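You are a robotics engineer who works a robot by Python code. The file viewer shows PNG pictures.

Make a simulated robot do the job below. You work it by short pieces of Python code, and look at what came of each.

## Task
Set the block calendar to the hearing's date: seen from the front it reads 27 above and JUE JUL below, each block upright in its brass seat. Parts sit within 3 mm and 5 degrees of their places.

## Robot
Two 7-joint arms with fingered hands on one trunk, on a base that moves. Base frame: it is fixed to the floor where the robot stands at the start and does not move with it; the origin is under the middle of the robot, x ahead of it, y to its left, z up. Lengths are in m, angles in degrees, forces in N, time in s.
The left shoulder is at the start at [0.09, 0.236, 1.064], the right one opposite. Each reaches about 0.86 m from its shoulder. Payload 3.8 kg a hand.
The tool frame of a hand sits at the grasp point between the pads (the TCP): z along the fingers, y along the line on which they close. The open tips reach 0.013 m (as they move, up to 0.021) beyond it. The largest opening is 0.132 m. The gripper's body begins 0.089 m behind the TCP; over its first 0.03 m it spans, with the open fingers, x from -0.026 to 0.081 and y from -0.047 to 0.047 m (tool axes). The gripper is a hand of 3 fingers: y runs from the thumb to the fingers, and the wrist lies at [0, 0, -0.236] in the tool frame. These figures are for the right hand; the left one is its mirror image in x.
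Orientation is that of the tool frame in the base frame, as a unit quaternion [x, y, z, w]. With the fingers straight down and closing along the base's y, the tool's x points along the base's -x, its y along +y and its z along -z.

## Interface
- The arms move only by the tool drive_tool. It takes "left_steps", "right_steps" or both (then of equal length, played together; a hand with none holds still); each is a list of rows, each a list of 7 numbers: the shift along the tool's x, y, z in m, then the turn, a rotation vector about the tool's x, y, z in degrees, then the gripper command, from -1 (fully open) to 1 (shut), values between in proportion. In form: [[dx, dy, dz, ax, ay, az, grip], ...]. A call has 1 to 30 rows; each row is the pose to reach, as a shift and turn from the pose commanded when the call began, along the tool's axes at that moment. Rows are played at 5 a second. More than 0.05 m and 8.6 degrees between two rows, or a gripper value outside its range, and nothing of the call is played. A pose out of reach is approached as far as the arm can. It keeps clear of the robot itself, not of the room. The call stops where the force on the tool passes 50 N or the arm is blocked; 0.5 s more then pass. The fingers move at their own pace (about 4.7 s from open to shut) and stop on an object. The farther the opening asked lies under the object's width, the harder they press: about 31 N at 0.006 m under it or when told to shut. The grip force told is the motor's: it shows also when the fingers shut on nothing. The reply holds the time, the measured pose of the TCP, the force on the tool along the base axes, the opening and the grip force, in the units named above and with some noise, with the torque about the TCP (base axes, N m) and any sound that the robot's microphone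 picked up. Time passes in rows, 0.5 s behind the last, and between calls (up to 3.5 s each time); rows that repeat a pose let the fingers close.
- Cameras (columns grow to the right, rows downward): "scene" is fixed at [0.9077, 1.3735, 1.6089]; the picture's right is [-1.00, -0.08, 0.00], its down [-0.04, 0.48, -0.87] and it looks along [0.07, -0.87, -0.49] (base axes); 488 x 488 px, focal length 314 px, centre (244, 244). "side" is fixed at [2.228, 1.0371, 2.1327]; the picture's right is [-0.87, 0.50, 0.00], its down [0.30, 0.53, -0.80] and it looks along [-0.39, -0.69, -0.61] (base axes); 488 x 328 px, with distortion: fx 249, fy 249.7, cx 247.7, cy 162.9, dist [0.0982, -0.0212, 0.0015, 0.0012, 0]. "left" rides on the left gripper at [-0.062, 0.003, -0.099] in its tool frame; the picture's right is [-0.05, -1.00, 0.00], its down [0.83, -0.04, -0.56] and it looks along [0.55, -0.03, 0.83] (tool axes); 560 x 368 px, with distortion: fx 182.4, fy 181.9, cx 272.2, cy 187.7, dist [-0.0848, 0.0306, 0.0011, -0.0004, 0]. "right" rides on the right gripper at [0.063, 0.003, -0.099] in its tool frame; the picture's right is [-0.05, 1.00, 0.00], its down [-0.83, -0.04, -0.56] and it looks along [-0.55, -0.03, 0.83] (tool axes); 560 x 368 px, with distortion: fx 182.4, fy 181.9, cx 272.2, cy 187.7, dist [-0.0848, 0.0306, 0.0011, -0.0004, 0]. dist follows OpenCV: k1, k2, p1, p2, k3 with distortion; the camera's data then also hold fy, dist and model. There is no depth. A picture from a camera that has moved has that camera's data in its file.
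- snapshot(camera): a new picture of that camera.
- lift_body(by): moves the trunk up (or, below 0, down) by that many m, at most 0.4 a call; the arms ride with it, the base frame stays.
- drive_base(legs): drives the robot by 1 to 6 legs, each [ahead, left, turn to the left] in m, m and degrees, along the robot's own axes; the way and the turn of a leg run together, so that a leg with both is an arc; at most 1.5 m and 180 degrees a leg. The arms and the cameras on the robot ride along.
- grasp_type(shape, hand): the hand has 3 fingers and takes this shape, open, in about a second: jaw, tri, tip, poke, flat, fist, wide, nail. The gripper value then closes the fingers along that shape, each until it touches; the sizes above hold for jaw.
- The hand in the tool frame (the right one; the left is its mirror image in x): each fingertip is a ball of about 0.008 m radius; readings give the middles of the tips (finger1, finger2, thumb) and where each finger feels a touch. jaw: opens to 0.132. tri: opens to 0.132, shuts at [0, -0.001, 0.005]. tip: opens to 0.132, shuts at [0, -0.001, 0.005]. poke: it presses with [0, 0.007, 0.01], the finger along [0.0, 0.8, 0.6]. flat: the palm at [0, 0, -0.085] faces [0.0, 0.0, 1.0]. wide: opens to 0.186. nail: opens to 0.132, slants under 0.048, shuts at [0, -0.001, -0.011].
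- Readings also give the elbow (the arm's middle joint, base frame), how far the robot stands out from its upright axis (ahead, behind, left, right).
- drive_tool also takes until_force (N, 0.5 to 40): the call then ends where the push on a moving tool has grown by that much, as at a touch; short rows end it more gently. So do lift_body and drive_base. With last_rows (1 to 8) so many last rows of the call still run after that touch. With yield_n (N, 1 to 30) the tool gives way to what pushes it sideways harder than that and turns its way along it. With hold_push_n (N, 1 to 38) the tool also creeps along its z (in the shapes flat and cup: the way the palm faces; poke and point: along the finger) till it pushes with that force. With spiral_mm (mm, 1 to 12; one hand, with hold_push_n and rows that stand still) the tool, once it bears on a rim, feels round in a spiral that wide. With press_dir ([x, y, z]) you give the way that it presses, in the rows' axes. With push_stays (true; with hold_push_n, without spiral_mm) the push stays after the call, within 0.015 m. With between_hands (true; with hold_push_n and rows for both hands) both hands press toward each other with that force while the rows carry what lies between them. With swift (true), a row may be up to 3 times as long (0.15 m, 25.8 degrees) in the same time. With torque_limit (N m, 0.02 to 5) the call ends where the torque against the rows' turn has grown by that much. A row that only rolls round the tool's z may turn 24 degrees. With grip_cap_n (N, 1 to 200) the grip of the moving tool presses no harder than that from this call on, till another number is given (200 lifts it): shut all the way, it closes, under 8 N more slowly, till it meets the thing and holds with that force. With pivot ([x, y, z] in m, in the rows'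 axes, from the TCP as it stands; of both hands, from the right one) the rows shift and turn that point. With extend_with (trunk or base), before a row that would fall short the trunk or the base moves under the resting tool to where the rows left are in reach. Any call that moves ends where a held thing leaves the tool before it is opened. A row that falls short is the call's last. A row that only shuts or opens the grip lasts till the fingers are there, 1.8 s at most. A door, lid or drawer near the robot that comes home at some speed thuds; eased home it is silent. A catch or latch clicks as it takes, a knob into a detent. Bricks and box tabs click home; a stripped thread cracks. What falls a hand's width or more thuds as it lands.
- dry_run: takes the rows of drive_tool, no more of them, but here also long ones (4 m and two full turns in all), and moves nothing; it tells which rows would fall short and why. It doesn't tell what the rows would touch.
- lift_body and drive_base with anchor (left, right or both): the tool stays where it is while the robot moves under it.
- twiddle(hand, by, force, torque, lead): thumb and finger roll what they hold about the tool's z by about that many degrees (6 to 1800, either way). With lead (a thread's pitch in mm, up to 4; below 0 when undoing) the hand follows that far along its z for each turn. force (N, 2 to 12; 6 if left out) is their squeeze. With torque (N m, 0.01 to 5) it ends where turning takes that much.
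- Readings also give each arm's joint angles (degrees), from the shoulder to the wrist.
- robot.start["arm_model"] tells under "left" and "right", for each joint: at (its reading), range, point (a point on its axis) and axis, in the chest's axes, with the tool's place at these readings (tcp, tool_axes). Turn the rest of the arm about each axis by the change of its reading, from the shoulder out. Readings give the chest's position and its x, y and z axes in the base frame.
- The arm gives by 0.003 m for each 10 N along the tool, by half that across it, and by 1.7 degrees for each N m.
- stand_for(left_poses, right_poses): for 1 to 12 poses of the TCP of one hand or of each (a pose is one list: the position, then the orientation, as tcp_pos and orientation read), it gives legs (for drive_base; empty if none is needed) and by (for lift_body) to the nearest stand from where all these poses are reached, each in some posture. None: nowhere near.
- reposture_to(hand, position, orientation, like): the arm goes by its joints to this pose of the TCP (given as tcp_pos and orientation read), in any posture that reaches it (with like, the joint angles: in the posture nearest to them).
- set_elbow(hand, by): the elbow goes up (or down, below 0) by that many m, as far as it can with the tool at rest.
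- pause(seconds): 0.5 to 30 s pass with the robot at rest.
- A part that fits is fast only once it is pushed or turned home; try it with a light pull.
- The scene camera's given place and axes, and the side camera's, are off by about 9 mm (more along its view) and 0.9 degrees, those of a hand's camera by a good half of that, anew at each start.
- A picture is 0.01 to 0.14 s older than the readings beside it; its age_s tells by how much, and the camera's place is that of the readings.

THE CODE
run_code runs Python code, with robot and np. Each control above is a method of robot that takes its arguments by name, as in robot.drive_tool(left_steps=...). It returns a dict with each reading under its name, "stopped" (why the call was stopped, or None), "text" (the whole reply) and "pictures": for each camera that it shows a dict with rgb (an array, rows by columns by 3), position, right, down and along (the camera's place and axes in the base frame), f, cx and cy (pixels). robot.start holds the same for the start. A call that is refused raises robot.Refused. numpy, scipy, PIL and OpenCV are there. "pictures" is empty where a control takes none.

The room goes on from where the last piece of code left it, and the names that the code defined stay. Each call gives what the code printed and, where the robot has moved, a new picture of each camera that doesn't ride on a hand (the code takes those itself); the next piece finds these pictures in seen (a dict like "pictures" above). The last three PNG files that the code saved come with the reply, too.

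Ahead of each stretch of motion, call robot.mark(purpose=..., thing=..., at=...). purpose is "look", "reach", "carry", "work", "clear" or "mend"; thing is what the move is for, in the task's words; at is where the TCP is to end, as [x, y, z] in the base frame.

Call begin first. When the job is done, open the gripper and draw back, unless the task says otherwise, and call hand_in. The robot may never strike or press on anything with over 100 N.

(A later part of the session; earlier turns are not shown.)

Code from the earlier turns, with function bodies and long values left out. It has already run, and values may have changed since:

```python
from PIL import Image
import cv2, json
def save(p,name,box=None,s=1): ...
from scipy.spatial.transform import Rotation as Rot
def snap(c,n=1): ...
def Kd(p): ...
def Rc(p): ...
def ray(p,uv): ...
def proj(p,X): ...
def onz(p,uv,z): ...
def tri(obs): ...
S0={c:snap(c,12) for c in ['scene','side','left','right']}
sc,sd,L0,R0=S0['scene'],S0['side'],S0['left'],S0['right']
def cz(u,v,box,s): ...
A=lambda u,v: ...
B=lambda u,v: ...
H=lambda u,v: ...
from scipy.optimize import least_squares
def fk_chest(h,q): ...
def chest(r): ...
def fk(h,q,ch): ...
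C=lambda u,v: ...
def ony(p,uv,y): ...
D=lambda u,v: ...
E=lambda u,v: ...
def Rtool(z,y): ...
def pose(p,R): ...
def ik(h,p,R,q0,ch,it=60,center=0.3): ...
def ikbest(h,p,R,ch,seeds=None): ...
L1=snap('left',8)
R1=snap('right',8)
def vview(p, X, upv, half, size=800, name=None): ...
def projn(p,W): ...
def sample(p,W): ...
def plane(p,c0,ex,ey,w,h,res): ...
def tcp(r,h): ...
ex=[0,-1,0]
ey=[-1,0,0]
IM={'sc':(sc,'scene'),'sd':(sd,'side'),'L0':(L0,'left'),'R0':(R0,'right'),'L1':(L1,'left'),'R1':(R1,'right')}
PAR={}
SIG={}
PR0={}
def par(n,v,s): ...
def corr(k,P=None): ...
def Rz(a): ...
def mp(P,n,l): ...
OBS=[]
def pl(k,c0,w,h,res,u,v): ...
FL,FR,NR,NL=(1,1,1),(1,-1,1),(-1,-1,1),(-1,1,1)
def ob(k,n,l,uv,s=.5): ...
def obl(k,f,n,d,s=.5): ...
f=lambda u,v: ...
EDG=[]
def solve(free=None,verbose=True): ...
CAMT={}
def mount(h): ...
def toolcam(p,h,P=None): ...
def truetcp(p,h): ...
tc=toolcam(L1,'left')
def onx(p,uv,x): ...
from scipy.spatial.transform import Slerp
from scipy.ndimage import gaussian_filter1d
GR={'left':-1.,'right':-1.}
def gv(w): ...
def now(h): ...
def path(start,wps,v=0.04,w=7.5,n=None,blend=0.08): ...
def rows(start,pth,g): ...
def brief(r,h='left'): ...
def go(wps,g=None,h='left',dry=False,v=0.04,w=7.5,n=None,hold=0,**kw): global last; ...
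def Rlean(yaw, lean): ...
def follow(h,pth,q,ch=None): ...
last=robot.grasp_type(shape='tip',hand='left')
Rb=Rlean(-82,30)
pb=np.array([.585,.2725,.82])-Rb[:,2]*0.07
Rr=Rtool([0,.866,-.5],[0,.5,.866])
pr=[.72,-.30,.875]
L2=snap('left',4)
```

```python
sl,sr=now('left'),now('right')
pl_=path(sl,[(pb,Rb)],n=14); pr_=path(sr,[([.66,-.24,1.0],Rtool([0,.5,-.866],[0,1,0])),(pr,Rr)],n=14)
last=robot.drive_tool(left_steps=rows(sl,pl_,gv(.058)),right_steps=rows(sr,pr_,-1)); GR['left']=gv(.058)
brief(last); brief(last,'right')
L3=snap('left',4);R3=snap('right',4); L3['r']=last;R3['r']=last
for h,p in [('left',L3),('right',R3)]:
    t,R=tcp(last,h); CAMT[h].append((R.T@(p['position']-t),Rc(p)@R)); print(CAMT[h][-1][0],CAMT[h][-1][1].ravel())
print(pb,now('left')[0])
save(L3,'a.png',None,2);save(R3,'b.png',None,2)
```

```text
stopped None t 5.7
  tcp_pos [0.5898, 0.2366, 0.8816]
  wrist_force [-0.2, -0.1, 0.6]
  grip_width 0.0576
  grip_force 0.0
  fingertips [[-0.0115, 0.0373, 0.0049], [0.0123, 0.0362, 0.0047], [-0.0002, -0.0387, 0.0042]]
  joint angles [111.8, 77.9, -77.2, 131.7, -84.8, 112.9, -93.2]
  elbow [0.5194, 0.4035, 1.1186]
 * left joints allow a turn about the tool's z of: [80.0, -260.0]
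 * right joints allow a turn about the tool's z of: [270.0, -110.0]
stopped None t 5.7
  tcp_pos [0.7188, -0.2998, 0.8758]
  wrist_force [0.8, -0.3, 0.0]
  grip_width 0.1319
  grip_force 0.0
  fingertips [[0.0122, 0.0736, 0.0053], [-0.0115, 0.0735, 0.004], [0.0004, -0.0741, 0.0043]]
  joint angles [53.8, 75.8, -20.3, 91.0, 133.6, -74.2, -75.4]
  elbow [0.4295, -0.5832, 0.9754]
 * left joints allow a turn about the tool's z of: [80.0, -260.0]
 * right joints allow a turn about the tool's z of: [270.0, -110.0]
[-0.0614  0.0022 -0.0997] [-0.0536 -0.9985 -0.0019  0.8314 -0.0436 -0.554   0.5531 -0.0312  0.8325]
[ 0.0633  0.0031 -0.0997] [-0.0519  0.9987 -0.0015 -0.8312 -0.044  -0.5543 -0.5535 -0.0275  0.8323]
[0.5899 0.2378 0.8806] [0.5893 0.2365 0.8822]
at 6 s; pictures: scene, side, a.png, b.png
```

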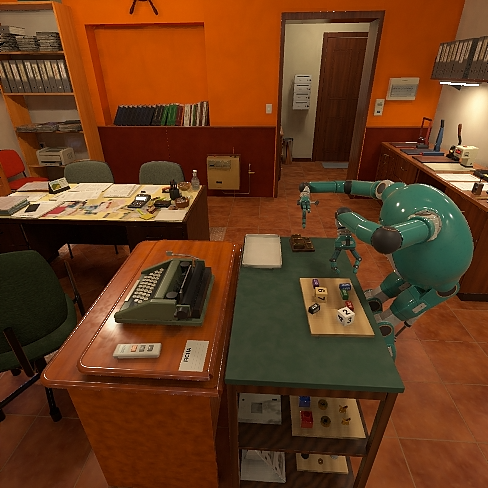

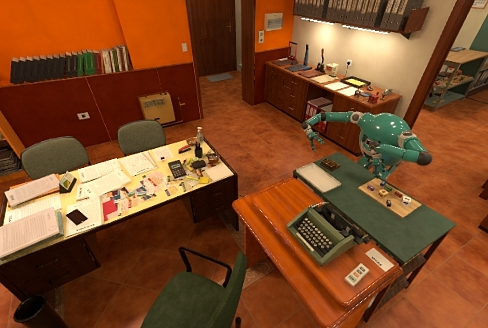

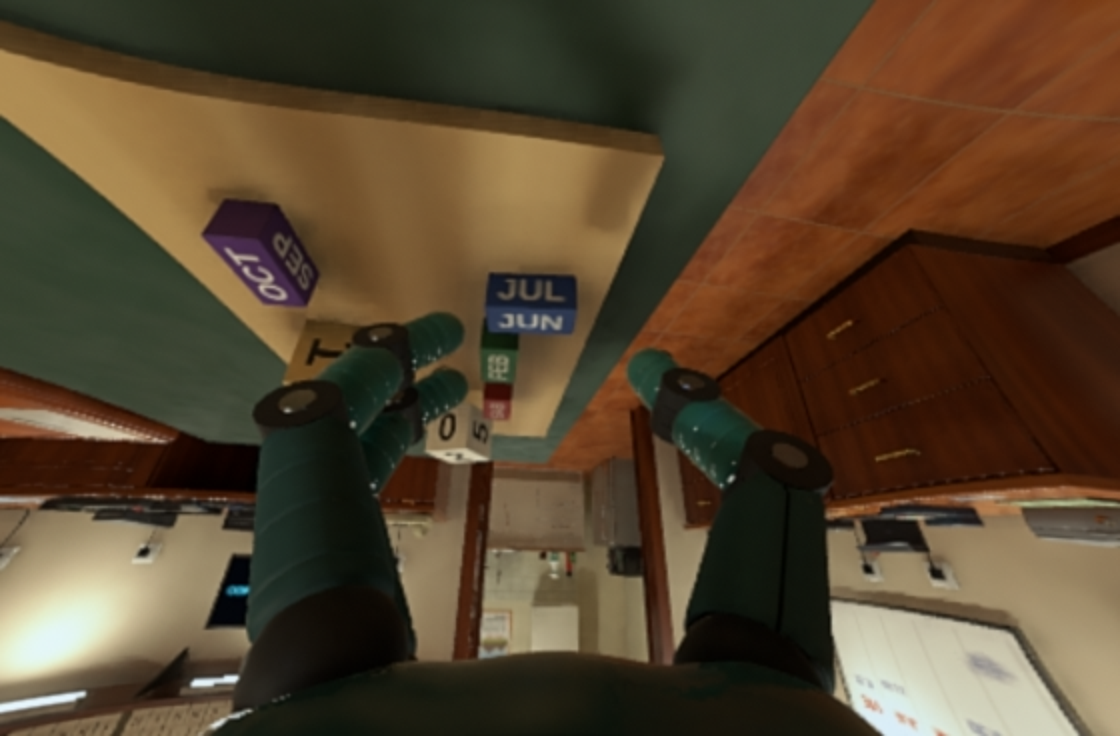

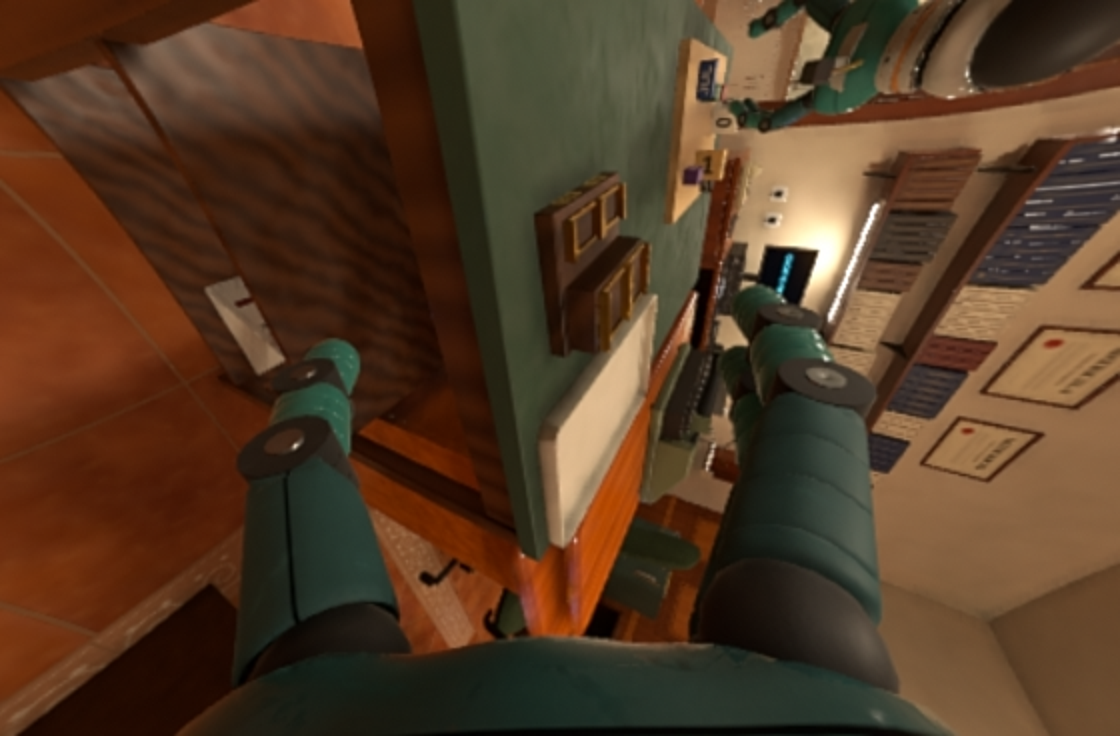

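```python
for k,p,h in [('L3',L3,'left'),('R3',R3,'right')]:
    IM[k]=(p,h); par('im_'+k,np.zeros(6),[.0004]*3+[.0015]*3)
def gam(p,g=.6): return 255*(np.array(p['rgb'] if isinstance(p,dict) else p)/255.)**g
save(gam(R3),'a.png',(255,78,335,188),10)
save(gam(L3,.8),'b.png',(190,55,370,245),6)
save(gam(L3,.8),'c.png',(90,90,190,200),8)
```

```text
at 6 s; pictures: a.png, b.png, c.png
```

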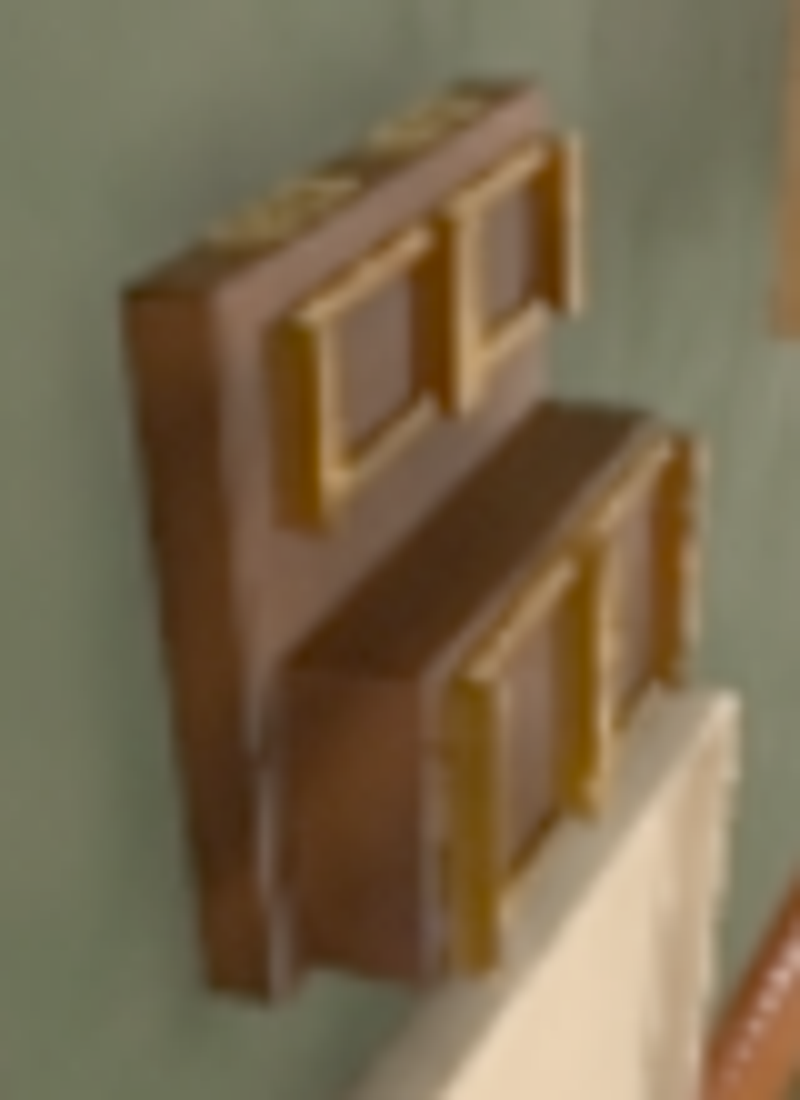

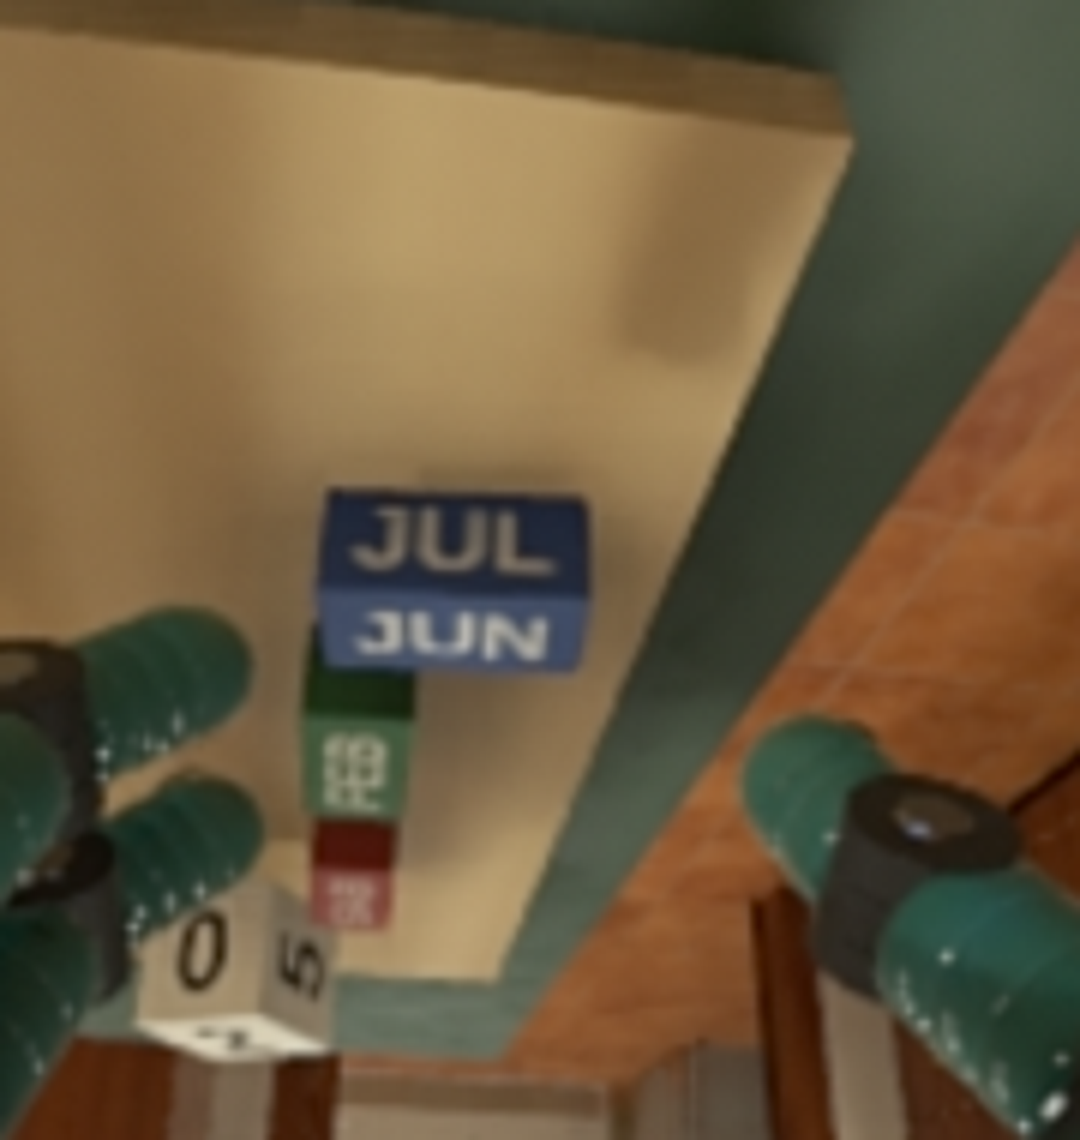

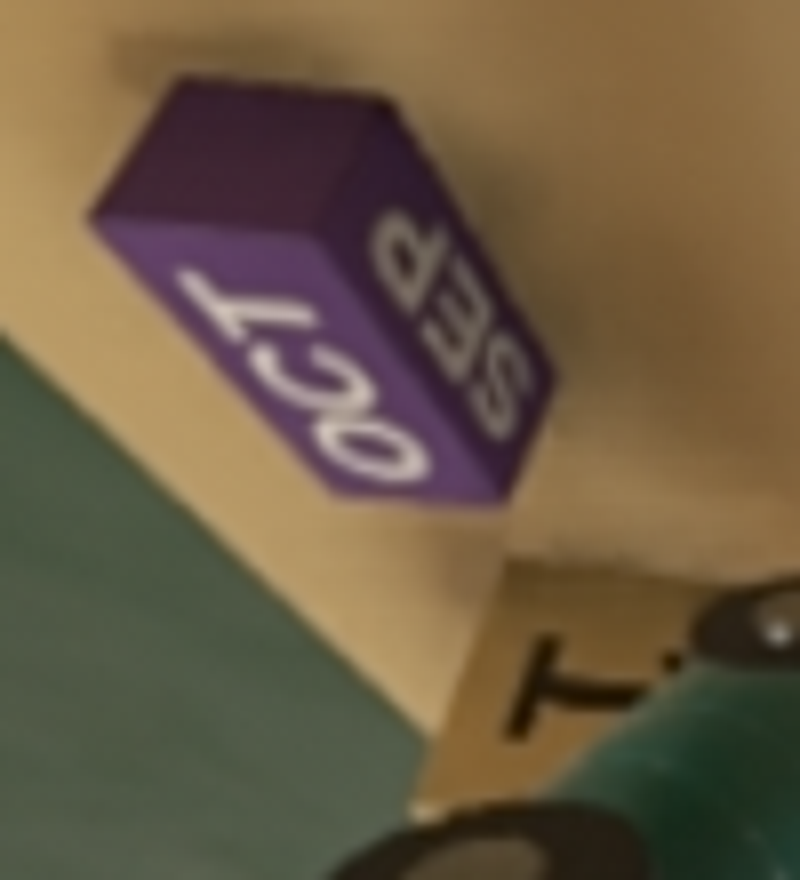

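```python
par('purple',[.705,.262,3],[.05,.05,20])
par('plate',[-.025,.095,.06,.014,.808],.02) # xf, xb, half width, thickness, top z
par('step',[.033,.09,.057,.024],.02)
par('cheek',[.007,.016,.027],.01)
par('lip',[.004],.002)
mp_old=mp
def calp(P,l): return np.r_[P['cal'][:2],P['plate'][4]]+Rz(P['cal'][2])@np.array(l,float)
def mp(P,n,l):
    if n=='plate': a=P[n]; return calp(P,[a[0] if l[0]<0 else a[1],l[1]*a[2],0 if l[2]>0 else -a[3]])
    if n=='step': a=P[n]; return calp(P,[a[0] if l[0]<0 else a[1],l[1]*a[2],a[3] if l[2]>0 else 0])
    d=P['cald']
    if n=='chf': a=P['cheek']; return calp(P,[l[0]*a[1],l[1]*d[0],a[0]])
    if n=='chr': a=P['cheek']; return calp(P,[d[3]+l[0]*a[2],l[1]*d[0],a[0]+P['step'][3]])
    if n=='calf': return calp(P,[l[0]*d[1]/2,l[1]*d[0],P['lip'][0]])
    if n=='calr': return calp(P,[d[3]+l[0]*d[2]/2,l[1]*d[0],P['lip'][0]+P['step'][3]])
    return mp_old(P,n,l)
f=lambda u,v: cz(u,v,(255,78),10)
dn=lambda l:(l[0],l[1],-1)
obl('R3',f,'plate',{dn(NR):(122,290),NR:(215,290),dn(FR):(208,988),FR:(272,1003),NL:(533,80),dn(NL):(462,80)},.6)
obl('R3',f,'step',{dn(NR):(277,668),NR:(420,676),dn(NL):(545,402),NL:(650,412),FR:(418,985),dn(FR):(300,962)},.7)
obl('R3',f,'chf',{NR:(316,318),FR:(330,522),(-1,0,1):(455,213),(1,0,1):(462,412),NL:(575,135),FL:(574,312)},.6)
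obl('R3',f,'chr',{NR:(498,680),FR:(495,972),(-1,0,1):(605,535),(1,0,1):(598,815),NL:(702,438)},.7)
f=lambda u,v: cz(u,v,(220,140),13)
obl('R1',f,'plate',{NR:(68,268),NL:(748,138),dn(NL):(735,110)},.7)
obl('L1',lambda u,v: pl('L1',[.73,-.11,.808],.18,.18,.0003,u,v),'plate',{NL:(98,494),dn(NL):(45,488)},.8)
obl('R3',H,'board',{NR:(693,39),FR:(676,222)},.8)
f=lambda u,v: cz(u,v,(190,55),6)
obl('L3',f,'blue',{dn(FL):(329,489),dn(FR):(585,496),FL:(319,588),FR:(592,594),NL:(324,668),NR:(578,674)},.4)
obl('L3',f,'board',{NR:(855,138),NL:(497,981)},.4)
obl('L3',f,'green',{FR:(303,715),NR:(414,718),NL:(404,820),FL:(308,818)},.5)
obl('L3',f,'red',{FR:(310,868),NR:(394,870),NL:(388,930),FL:(313,927)},.6)
obl('L3',f,'white',{FL:(135,1022),FR:(258,1014),NR:(330,1051),NL:(215,1061)},.5)
obl('L3',lambda u,v: cz(u,v,(90,90),8),'purple',{dn(FR):(182,75),dn(NR):(388,94),FR:(85,217),NR:(312,236),FL:(335,495),NL:(505,509),dn(NL):(560,378)},.4)
obl('L3',lambda u,v: cz(u,v,(90,90),8),'yellow',{dn(FR):(510,560),FR:(408,805)},.5)
obl('L1',lambda u,v: pl('L1',[.65,.36,.82],.4,.28,.0003,u,v),'purple',{FL:(920,262),FR:(1067,254),NR:(1072,327),NL:(924,336)},.6)
TIPS=[]
ft=np.array(L3['r']['left_fingertips']); ft[:,0]=[-.012,.012,0]
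for X,uv in zip(ft,[(193,662),(213,828),(800,773)]): TIPS.append((X,np.array(f(*uv))))
def tipres(P,cs):
    tc=toolcam(L1,'left',P); return np.concatenate([(projn(tc,X)-uv)/.9 for X,uv in TIPS])
EDG[:]=[tipres]
for k in ['calz']: PAR.pop(k)
SIG['im_L1']*=2; SIG['im_R1']*=2
solve()
tc=toolcam(L1,'left')
for uv,x in [((790,456),-.011),((690,383),-.010),((297,402),-.023),((380,334),-.022)]:
    print(uv,onx(tc,H(*uv),x))
print(tipres(PAR,None))
```

```text
rms 0.6096437922549095
cam_scene [-0.0013 -0.0035 -0.0111 -0.0098  0.011  -0.0045] +- [0.0062 0.0062 0.0068 0.0046 0.0046 0.0061]
cam_side [ 0.0019 -0.0014  0.0042 -0.0025 -0.0039  0.0015] +- [0.0076 0.0076 0.0121 0.005  0.0042 0.007 ]
cam_left [-0.0017 -0.0008 -0.0128 -0.0042 -0.005  -0.004 ] +- [0.0007 0.0005 0.001  0.0021 0.003  0.0025]
cam_right [ 0.0007  0.0082 -0.0087 -0.0021 -0.0038 -0.0113] +- [0.0015 0.002  0.0017 0.003  0.0027 0.0031]
zb [0.8147] +- [0.0008]
board [0.6556 0.3693 3.4327 0.2207 0.3424] +- [0.0007 0.0008 0.1847 0.0008 0.0011]
cube [0.0438] +- [0.0002]
bar [0.0437 0.0212] +- [0.0003 0.0002]
black [  0.735    0.4245 -46.1397] +- [0.001  0.001  0.8823]
blue [  0.5906   0.2734 -81.3591] +- [0.0006 0.0007 0.6097]
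green [0.6025 0.3269 3.6772] +- [0.0007 0.0008 0.6869]
red [0.5984 0.4023 3.0813] +- [0.0008 0.0009 0.8115]
yellow [ 0.7032  0.3514 -1.5172] +- [0.0008 0.0009 0.5927]
white [  0.6287   0.4731 -58.7308] +- [0.0009 0.0009 0.5231]
cal [ 0.7113 -0.1154  6.7955] +- [0.0014 0.0016 0.329 ]
cald [0.0504 0.0277 0.0517 0.0601] +- [0.0005 0.001  0.0019 0.0007]
purple [0.7128 0.2624 3.2426] +- [0.0008 0.001  0.4073]
plate [-0.0212  0.0924  0.0618  0.0139  0.8153] +- [0.0005 0.0013 0.0007 0.0008 0.0011]
step [0.0337 0.0876 0.0555 0.0235] +- [0.0008 0.0014 0.0011 0.0006]
cheek [0.0091 0.0147 0.0255] +- [0.0006 0.0004 0.0006]
lip [0.0097] +- [0.0011]
(790, 456) [-0.011  -0.0568 -0.0508]
(690, 383) [-0.01   -0.043  -0.0197]
(297, 402) [-0.023   0.0525 -0.0519]
(380, 334) [-0.022   0.0476 -0.0191]
[-2.1275 -0.7369 -0.6892  0.0617  1.8104  0.2641]
at 6 s; pictures: none, as the robot has not moved
```

```python
EDG[:]=[]
SIG['cam_left'][2]=.009;SIG['cam_right'][2]=.009
solve()
print(tipres(PAR,None)*.9)
from PIL import ImageDraw
def overlay(p,cam,lines,box,s,name,g=.75,circles=()):
    im=Image.fromarray(gam(p,g).astype(np.uint8)).crop(box); im=im.resize((int(im.width*s),int(im.height*s)),Image.BICUBIC); d=ImageDraw.Draw(im)
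    T_=lambda W:[tuple(x) for x in (projn(cam,W)+.5-box[:2])*s]
    for a,b,col in lines: d.line(T_(np.linspace(a,b,8)),fill=col,width=1)
    for X,r in circles:
        z=np.array(X)-cam['position'];z/=np.linalg.norm(z);x=np.cross(z,[.3,.5,.1]);x/=np.linalg.norm(x);y=np.cross(z,x);a=np.linspace(0,2*np.pi,40)[:,None]
        d.line(T_(X+r*(np.cos(a)*x+np.sin(a)*y)),fill='red')
    im.save(name)
overlay(L3,toolcam(L3,'left'),[],(170,135,380,235),6,'a.png',circles=[(X,.008) for X in ft])
overlay(L2,toolcam(L3,'left'),[],(130,135,420,235),4,'b.png',circles=[(np.array(X),.008) for X in robot.start['left_fingertips']])
overlay(R3,toolcam(R3,'right'),[],(130,125,420,225),4,'c.png',circles=[(np.array(X),.008) for X in robot.start['right_fingertips']])
```

```text
rms 0.5782436166885903
cam_scene [ 0.0005 -0.0039 -0.0076 -0.0094  0.0103 -0.0031] +- [0.0063 0.0063 0.0069 0.0047 0.0047 0.0061]
cam_side [ 0.0027 -0.0016  0.0075 -0.0026 -0.0047  0.0025] +- [0.0077 0.0076 0.0124 0.005  0.0042 0.0071]
cam_left [-0.0001  0.0003 -0.0115 -0.0041 -0.0045 -0.0019] +- [0.0013 0.0016 0.0013 0.0022 0.0033 0.0027]
cam_right [ 0.0018  0.0068 -0.0089 -0.0017 -0.0039 -0.0113] +- [0.0016 0.0021 0.0023 0.003  0.0027 0.0033]
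zb [0.8158] +- [0.0017]
board [0.6537 0.3692 3.5088 0.2198 0.3409] +- [0.0011 0.0009 0.1934 0.0008 0.0012]
cube [0.0436] +- [0.0003]
bar [0.0435 0.0211] +- [0.0003 0.0002]
black [  0.7327   0.4241 -46.066 ] +- [0.0014 0.0012 0.8858]
blue [  0.5891   0.2736 -81.2454] +- [0.001  0.0009 0.6115]
green [0.6009 0.3268 3.732 ] +- [0.0011 0.0009 0.6897]
red [0.5967 0.4018 3.1569] +- [0.0011 0.001  0.8156]
yellow [ 0.7011  0.3513 -1.4496] +- [0.0012 0.0011 0.5965]
white [  0.6267   0.4724 -58.6518] +- [0.0012 0.001  0.529 ]
cal [ 0.7099 -0.1138  6.8315] +- [0.0017 0.0017 0.3325]
cald [0.0504 0.0275 0.0518 0.0602] +- [0.0005 0.0009 0.0019 0.0007]
purple [0.7107 0.2628 3.2885] +- [0.0012 0.0011 0.4144]
plate [-0.0213  0.0926  0.0619  0.014   0.8157] +- [0.0005 0.0013 0.0007 0.0008 0.0013]
step [0.0338 0.0878 0.0555 0.0235] +- [0.0008 0.0015 0.0011 0.0006]
cheek [0.0092 0.0147 0.0256] +- [0.0006 0.0004 0.0006]
lip [0.0092] +- [0.0011]
[-4.4655 -2.5498 -2.9593 -1.4335  0.1348 -1.1664]
at 6 s; pictures: a.png, b.png, c.png
```

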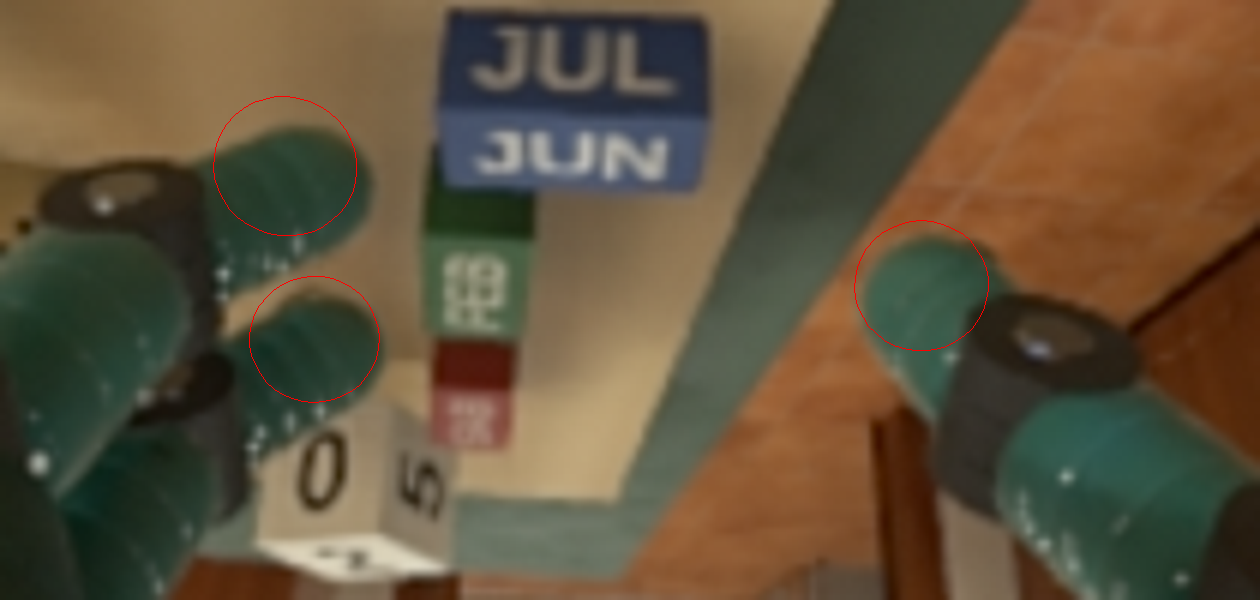

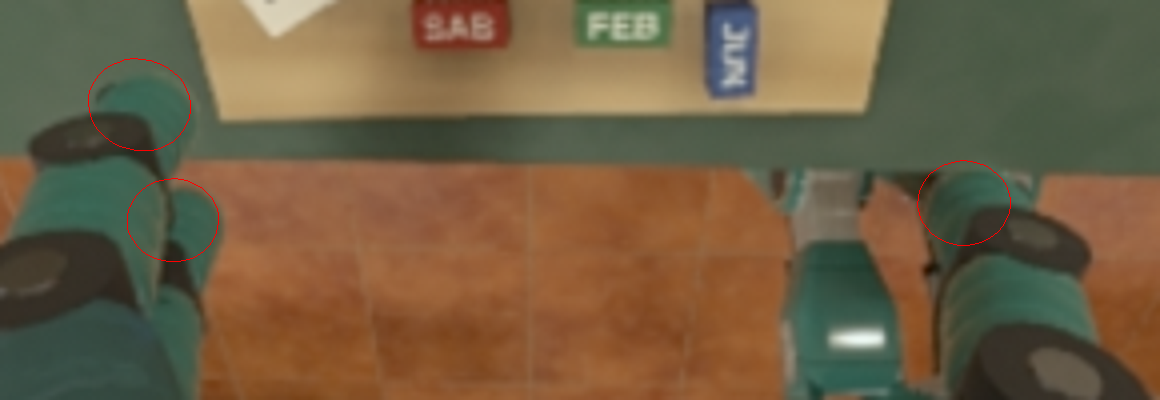

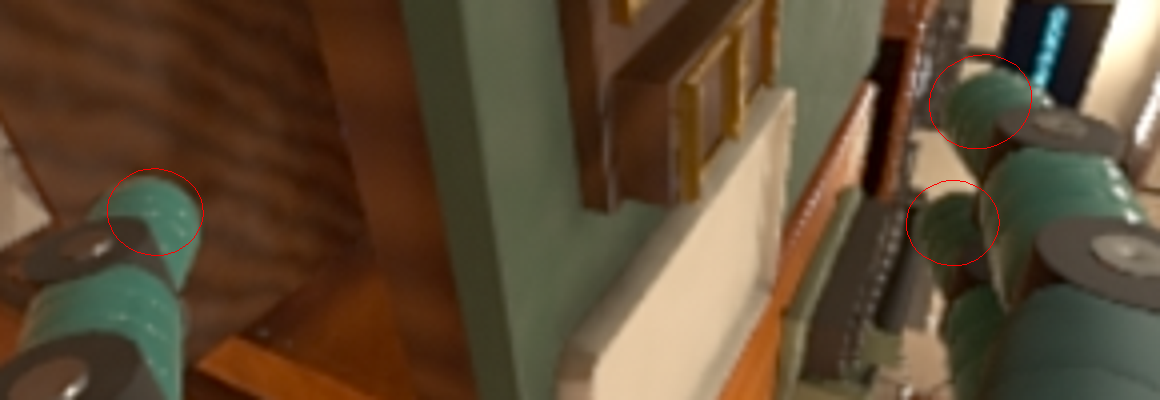

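```python
f=lambda u,v: np.array(cz(u,v,(130,135),4))
TIPS+= [(np.array([-.012,.074,.005]),f(147,120)),(np.array([.012,.074,.005]),f(183,225)),(np.array([0,-.075,.004]),f(965,210))]
f=lambda u,v: np.array(cz(u,v,(130,125),4))
TIPR=[(np.array([.012,.074,.005]),f(988,111)),(np.array([-.012,.074,.005]),f(955,231)),(np.array([0,-.075,.004]),f(157,218))]
def tipres(P,cs):
    tc=toolcam(L1,'left',P); tr=toolcam(R1,'right',P)
    return np.concatenate([(projn(tc,X)-uv)/1.8 for X,uv in TIPS]+[(projn(tr,X)-uv)/1.5 for X,uv in TIPR])
EDG[:]=[tipres]; solve(verbose=False)
for k in ['cam_left','cam_right','zb','blue','bar']: print(k,PAR[k])
zb=PAR['zb'][0]
def rollgrasp(name,yaw,lean,h,off):
    R=Rlean(yaw,lean); b=PAR[name]
    c=np.r_[b[:2],zb+h]+Rz(yaw)@[off,0,0]
    return c-R@[0,-.0005,.0045],R
pg,Rg=rollgrasp('blue',PAR['blue'][2],30,.0162,.001)
robot.mark(purpose="reach",thing="JUL block",at=list(map(float,pg)))
go([(pg-Rg[:,2]*.025,Rg,.02),(pg,Rg,.012)])
print(pg,now('left')[0])
def shot(k,h='left',n=4):
    p=snap(h,n); p['r']=last; IM[k]=(p,h); par('im_'+k,np.zeros(6),[.0004]*3+[.0015]*3)
    t,R=tcp(last,h); CAMT[h].append((R.T@(p['position']-t),Rc(p)@R)); return p
import itertools
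def boxlines(fn,col='red'):
    cs=list(itertools.product((-1,1),repeat=3)); return [(fn(a),fn(b),col) for a,b in itertools.combinations(cs,2) if sum(x!=y for x,y in zip(a,b))==1]
L4=shot('L4')
overlay(L4,corr('L4'),boxlines(lambda l:mp(PAR,'blue',l)),(180,120,360,240),6,'a.png')
```

```text
cam_left [-0.001  -0.0011 -0.0119 -0.0039 -0.0038 -0.0043]
cam_right [ 0.0011  0.0056 -0.0087  0.     -0.0031 -0.0125]
zb [0.8143]
blue [  0.59     0.2735 -81.4004]
bar [0.0436 0.0211]
stopped None t 7.4
  tcp_pos [0.5889, 0.2709, 0.8346]
  wrist_force [0.4, -0.1, 2.9]
  grip_width 0.0581
  grip_force 0.1
  fingertips [[-0.0115, 0.0373, 0.0049], [0.0123, 0.0362, 0.0047], [-0.0002, -0.0387, 0.0042]]
  joint angles [112.3, 82.3, -89.3, 132.4, -93.7, 103.7, -96.5]
  elbow [0.5033, 0.4209, 1.1212]
 * left_touch: [[-0.0164, 0.0375, 0.0144], -, -]
 * left joints allow a turn about the tool's z of: [70.0, -270.0]
[0.591  0.2704 0.8344] [0.5902 0.27   0.8324]
at 7 s; pictures: scene, side, a.png
```

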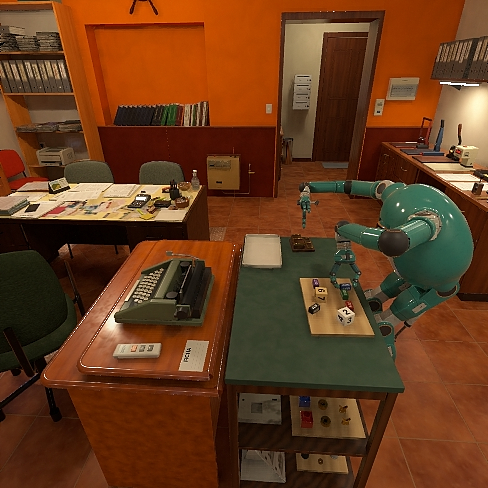

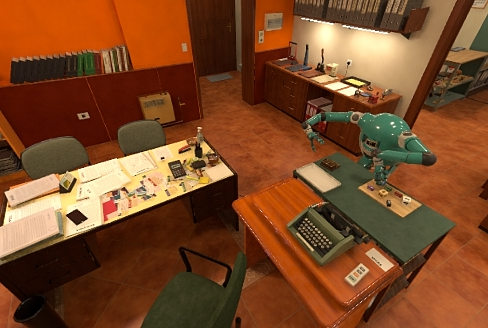

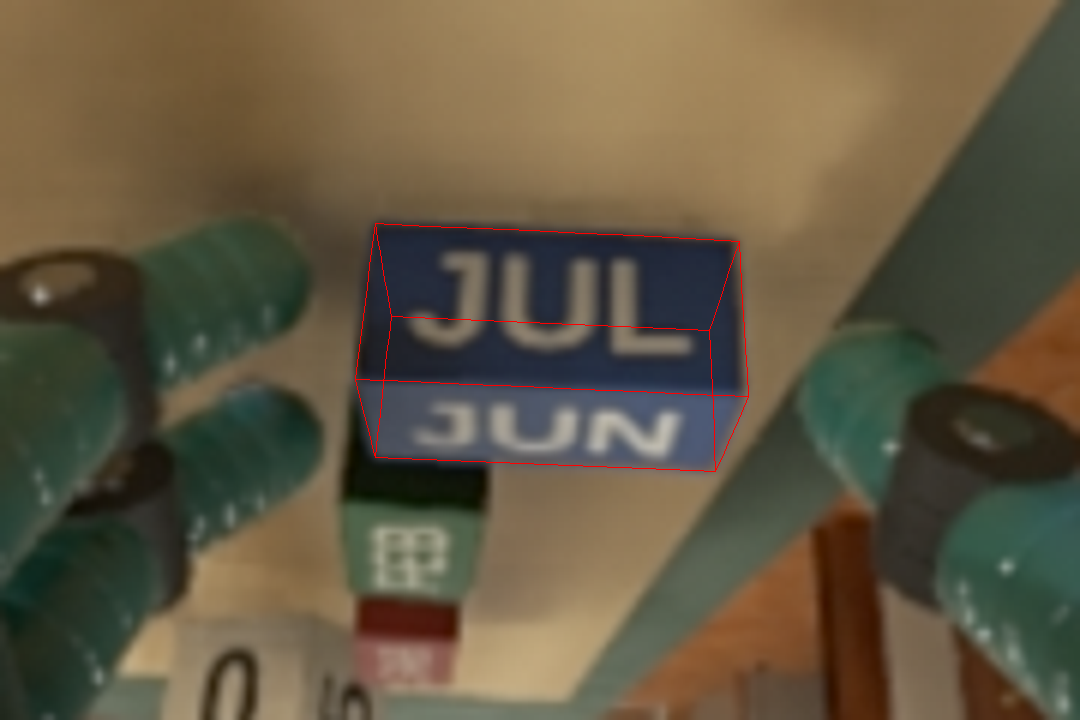

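```python
def grip(g,n=4,d=(0,0,0),h='left',**kw):
    global last
    p,R=now(h); dd=R.T@np.array(d,float)
    last=robot.drive_tool(**{h+'_steps':[list(map(float,dd))+[0,0,0,g]]*n},**kw); GR[h]=g; brief(last,h)
grip(1,2,(0,0,.001),grip_cap_n=10)
L5=shot('L5')
print(now('left')[0],fk('left',last['left_joint angles'],chest(last))[0])
overlay(L5,corr('L5'),boxlines(lambda l:mp(PAR,'blue',l)),(180,120,360,240),6,'a.png')
```

```text
stopped None t 8.2
  tcp_pos [0.5891, 0.2714, 0.8349]
  wrist_force [0.5, 0.0, 1.1]
  grip_width 0.0412
  grip_force 0.1
  fingertips [[-0.012, 0.0304, 0.0043], [0.0123, 0.0292, 0.0045], [-0.0002, -0.0293, 0.0048]]
  joint angles [112.3, 82.5, -89.3, 132.4, -93.6, 103.7, -96.7]
  elbow [0.5023, 0.4221, 1.1217]
 * left_touch: [[-0.0151, 0.0293, 0.0131], [0.01, 0.0223, 0.0057], [-0.0004, -0.0217, 0.0044]]
 * left joints allow a turn about the tool's z of: [70.0, -270.0]
[0.5899 0.271  0.835 ] [0.5892 0.2707 0.8345]
at 8 s; pictures: scene, side, a.png
```

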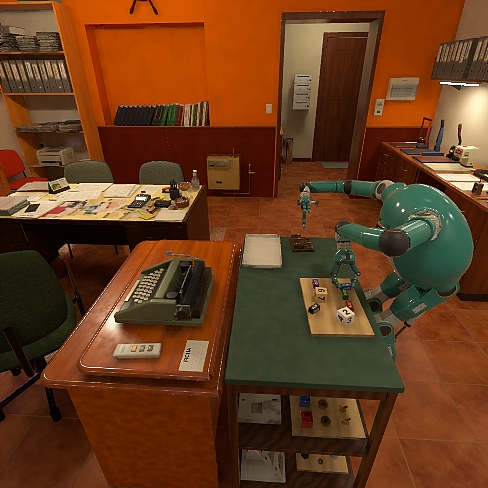

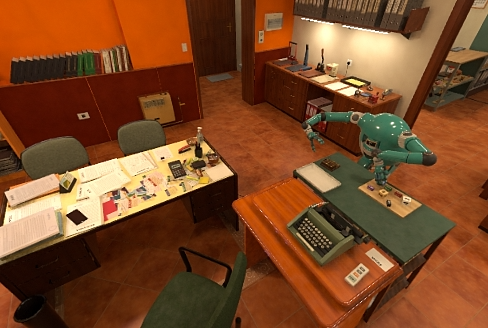

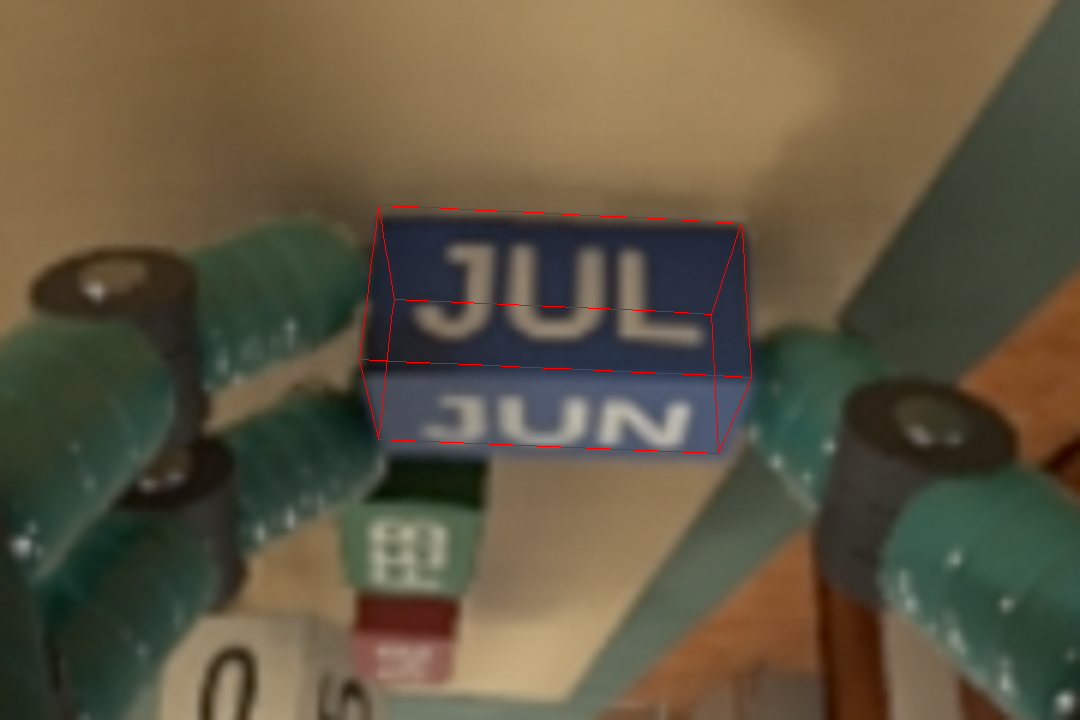

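```python
def meas(h):
    a=tcp(last,h); b=truetcp(robot.snapshot(camera=h)['pictures'][h],h); c_=fk(h,last[h+'_joint angles'],chest(last))[:2]
    return np.mean([a[0],b[0],c_[0]],0),Rot.from_matrix(np.array([a[1],b[1],c_[1]])).mean().as_matrix()
CMD={h:meas(h) for h in ['left','right']}
def now(h): return CMD[h]
def update(h,row,gain=.35):
    p,R=CMD[h]; p2=p+R@np.array(row[:3]); R2=R@Rot.from_rotvec(row[3:6],degrees=True).as_matrix()
    m=meas(h)
    if last['stopped']: gain=1
    dv=Rot.from_matrix(m[1]@R2.T).as_rotvec()
    print('  meas-cmd mm',((m[0]-p2)*1000).round(1),'deg',np.degrees(dv).round(2))
    if np.linalg.norm(m[0]-p2)>.004: gain=1
    CMD[h]=(p2+gain*(m[0]-p2),Rot.from_rotvec(gain*dv).as_matrix()@R2)
def go(wps,g=None,h='left',dry=False,v=0.04,w=7.5,n=None,hold=0,pre=0,**kw):
    global last
    st=now(h); pth=path(st,wps,v,w,n); pth=[st]*pre+pth+[pth[-1]]*hold
    if g is None: g=GR[h]
    if callable(g): g=g(len(pth))
    rw=rows(st,pth,g)
    if dry: print(len(rw),robot.dry_run(**{h+'_steps':rw})['text']); print(follow(h,pth,last[h+'_joint angles'])); return pth
    last=robot.drive_tool(**{h+'_steps':rw},**kw); GR[h]=rw[-1][6]; brief(last,h); update(h,rw[-1]); return last
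def grip(g,n=4,d=(0,0,0),h='left',**kw):
    global last
    p,R=now(h); dd=R.T@np.array(d,float); row=list(map(float,dd))+[0,0,0,g]
    last=robot.drive_tool(**{h+'_steps':[row]*n},**kw); GR[h]=g; brief(last,h); update(h,row)
def shot(k,h='left',n=4):
    p=snap(h,n); p['r']=last
    t,R=tcp(last,h); CAMT[h].append((R.T@(p['position']-t),Rc(p)@R))
    t,R=now(h); p['tcp']=(t,R); mt,mR=mount(h); p['position']=t+R@mt; p['right'],p['down'],p['along']=mR@R.T
    IM[k]=(p,h); par('im_'+k,np.zeros(6),[.0005]*3+[.002]*3); return p
for k in ['L0','R0','L3','R3','L4','L5']: SIG['im_'+k]=np.array([.0007]*3+[.002]*3)
CORN=np.array(list(itertools.product((-1,1),repeat=3)),float)
def attach(c,Ro):
    p,R=now('left'); return R.T@(c-p),R.T@Ro
BAR=np.array([.0215,.044,.0215]); CUBE=np.array([.044]*3)
held=attach(mp(PAR,'blue',(0,0,0)),Rz(PAR['blue'][2]))
def setpose(held,dim,R,xy,clear):
    W=(held[0]+(CORN*dim/2)@held[1].T)@R.T; c=R@held[0]
    return np.array([xy[0]-c[0],xy[1]-c[1],zb+clear-W[:,2].min()])
Rs=Rlean(-81.4,-36); ps_=setpose(held,BAR,Rs,(.61,.236),.006)
print(ps_,'ball heights',(ps_+np.array(last['left_fingertips'])@Rs.T)[:,2]-zb)
p0,R0_=now('left')
wp=[(p0+[0,-.002,.012],R0_,.008),(np.array([.603,.248,.855]),Rlean(-81.4,0)),(ps_,Rs)]
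go(wp,dry=True)
```

```text
[0.6079 0.2439 0.8408] ball heights [0.03   0.0156 0.0227]
12 every row is in reach
left fingertips at the last pose, as now bent (base frame): [[0.64, 0.236, 0.843], [0.636, 0.255, 0.828], [0.58, 0.237, 0.837]]
(array([ 109.472 ,  115.1783, -100.3022,  121.5663,  -46.635 ,   49.976 , -163.9972]), np.float64(8.002847008891877), array([0.3313, 0.4845, 1.1474]))
at 8 s; pictures: scene, side
```

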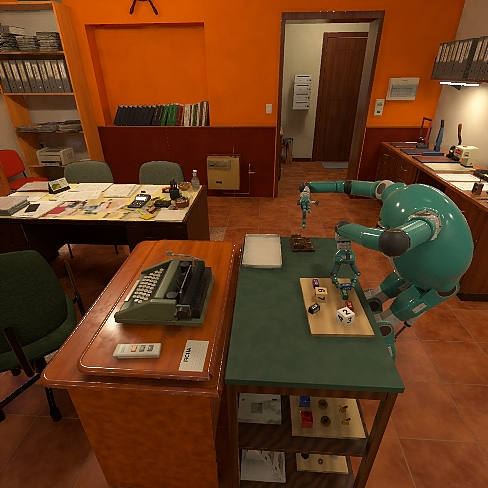

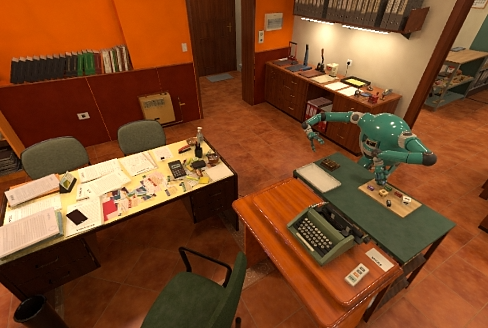

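```python
Rs=Rlean(-70,-36); ps_=setpose(held,BAR,Rs,(.615,.236),.006)
wp=[(p0+[0,-.002,.012],R0_,.008),(np.array([.605,.248,.855]),Rlean(-75,0)),(ps_,Rs)]
print(follow('left',path(now('left'),wp),last['left_joint angles']))
robot.mark(purpose="work",thing="JUL block",at=list(map(float,ps_)))
go(wp)
L6=shot('L6')
def heldlines(held,dim,col='red'): return boxlines(lambda l:held[0]+held[1]@(np.array(l)*dim/2),col)
overlay(L6,toolcam(L6,'left'),heldlines(held,BAR),(180,120,360,240),6,'a.png'); save(L6,'b.png',None,2)
```

```text
(array([ 109.1986,  118.5165, -100.6945,  126.6425,  -52.2043,   42.4567, -150.6129]), np.float64(11.51824632464303), array([0.3126, 0.4851, 1.15  ]))
stopped None t 11.0
  tcp_pos [0.6136, 0.2446, 0.8482]
  wrist_force [-3.4, 1.3, 20.7]
  grip_width 0.0331
  grip_force 10.1
  fingertips [[-0.012, 0.0175, 0.003], [0.0109, 0.0274, 0.0048], [0.0001, -0.0232, 0.0026]]
  joint angles [99.4, 119.3, -90.5, 127.0, -49.6, 41.3, -151.7]
  elbow [0.3099, 0.4798, 1.1557]
 * left_touch: [-, [0.0124, 0.0251, 0.0114], [0.0017, -0.0176, 0.0066]]
 * left joints allow a turn about the tool's z of: [20.0, -330.0]
  meas-cmd mm [2.2 1.7 7.9] deg [ 0.   -0.96  0.59]
at 11 s; pictures: scene, side, a.png, b.png
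```

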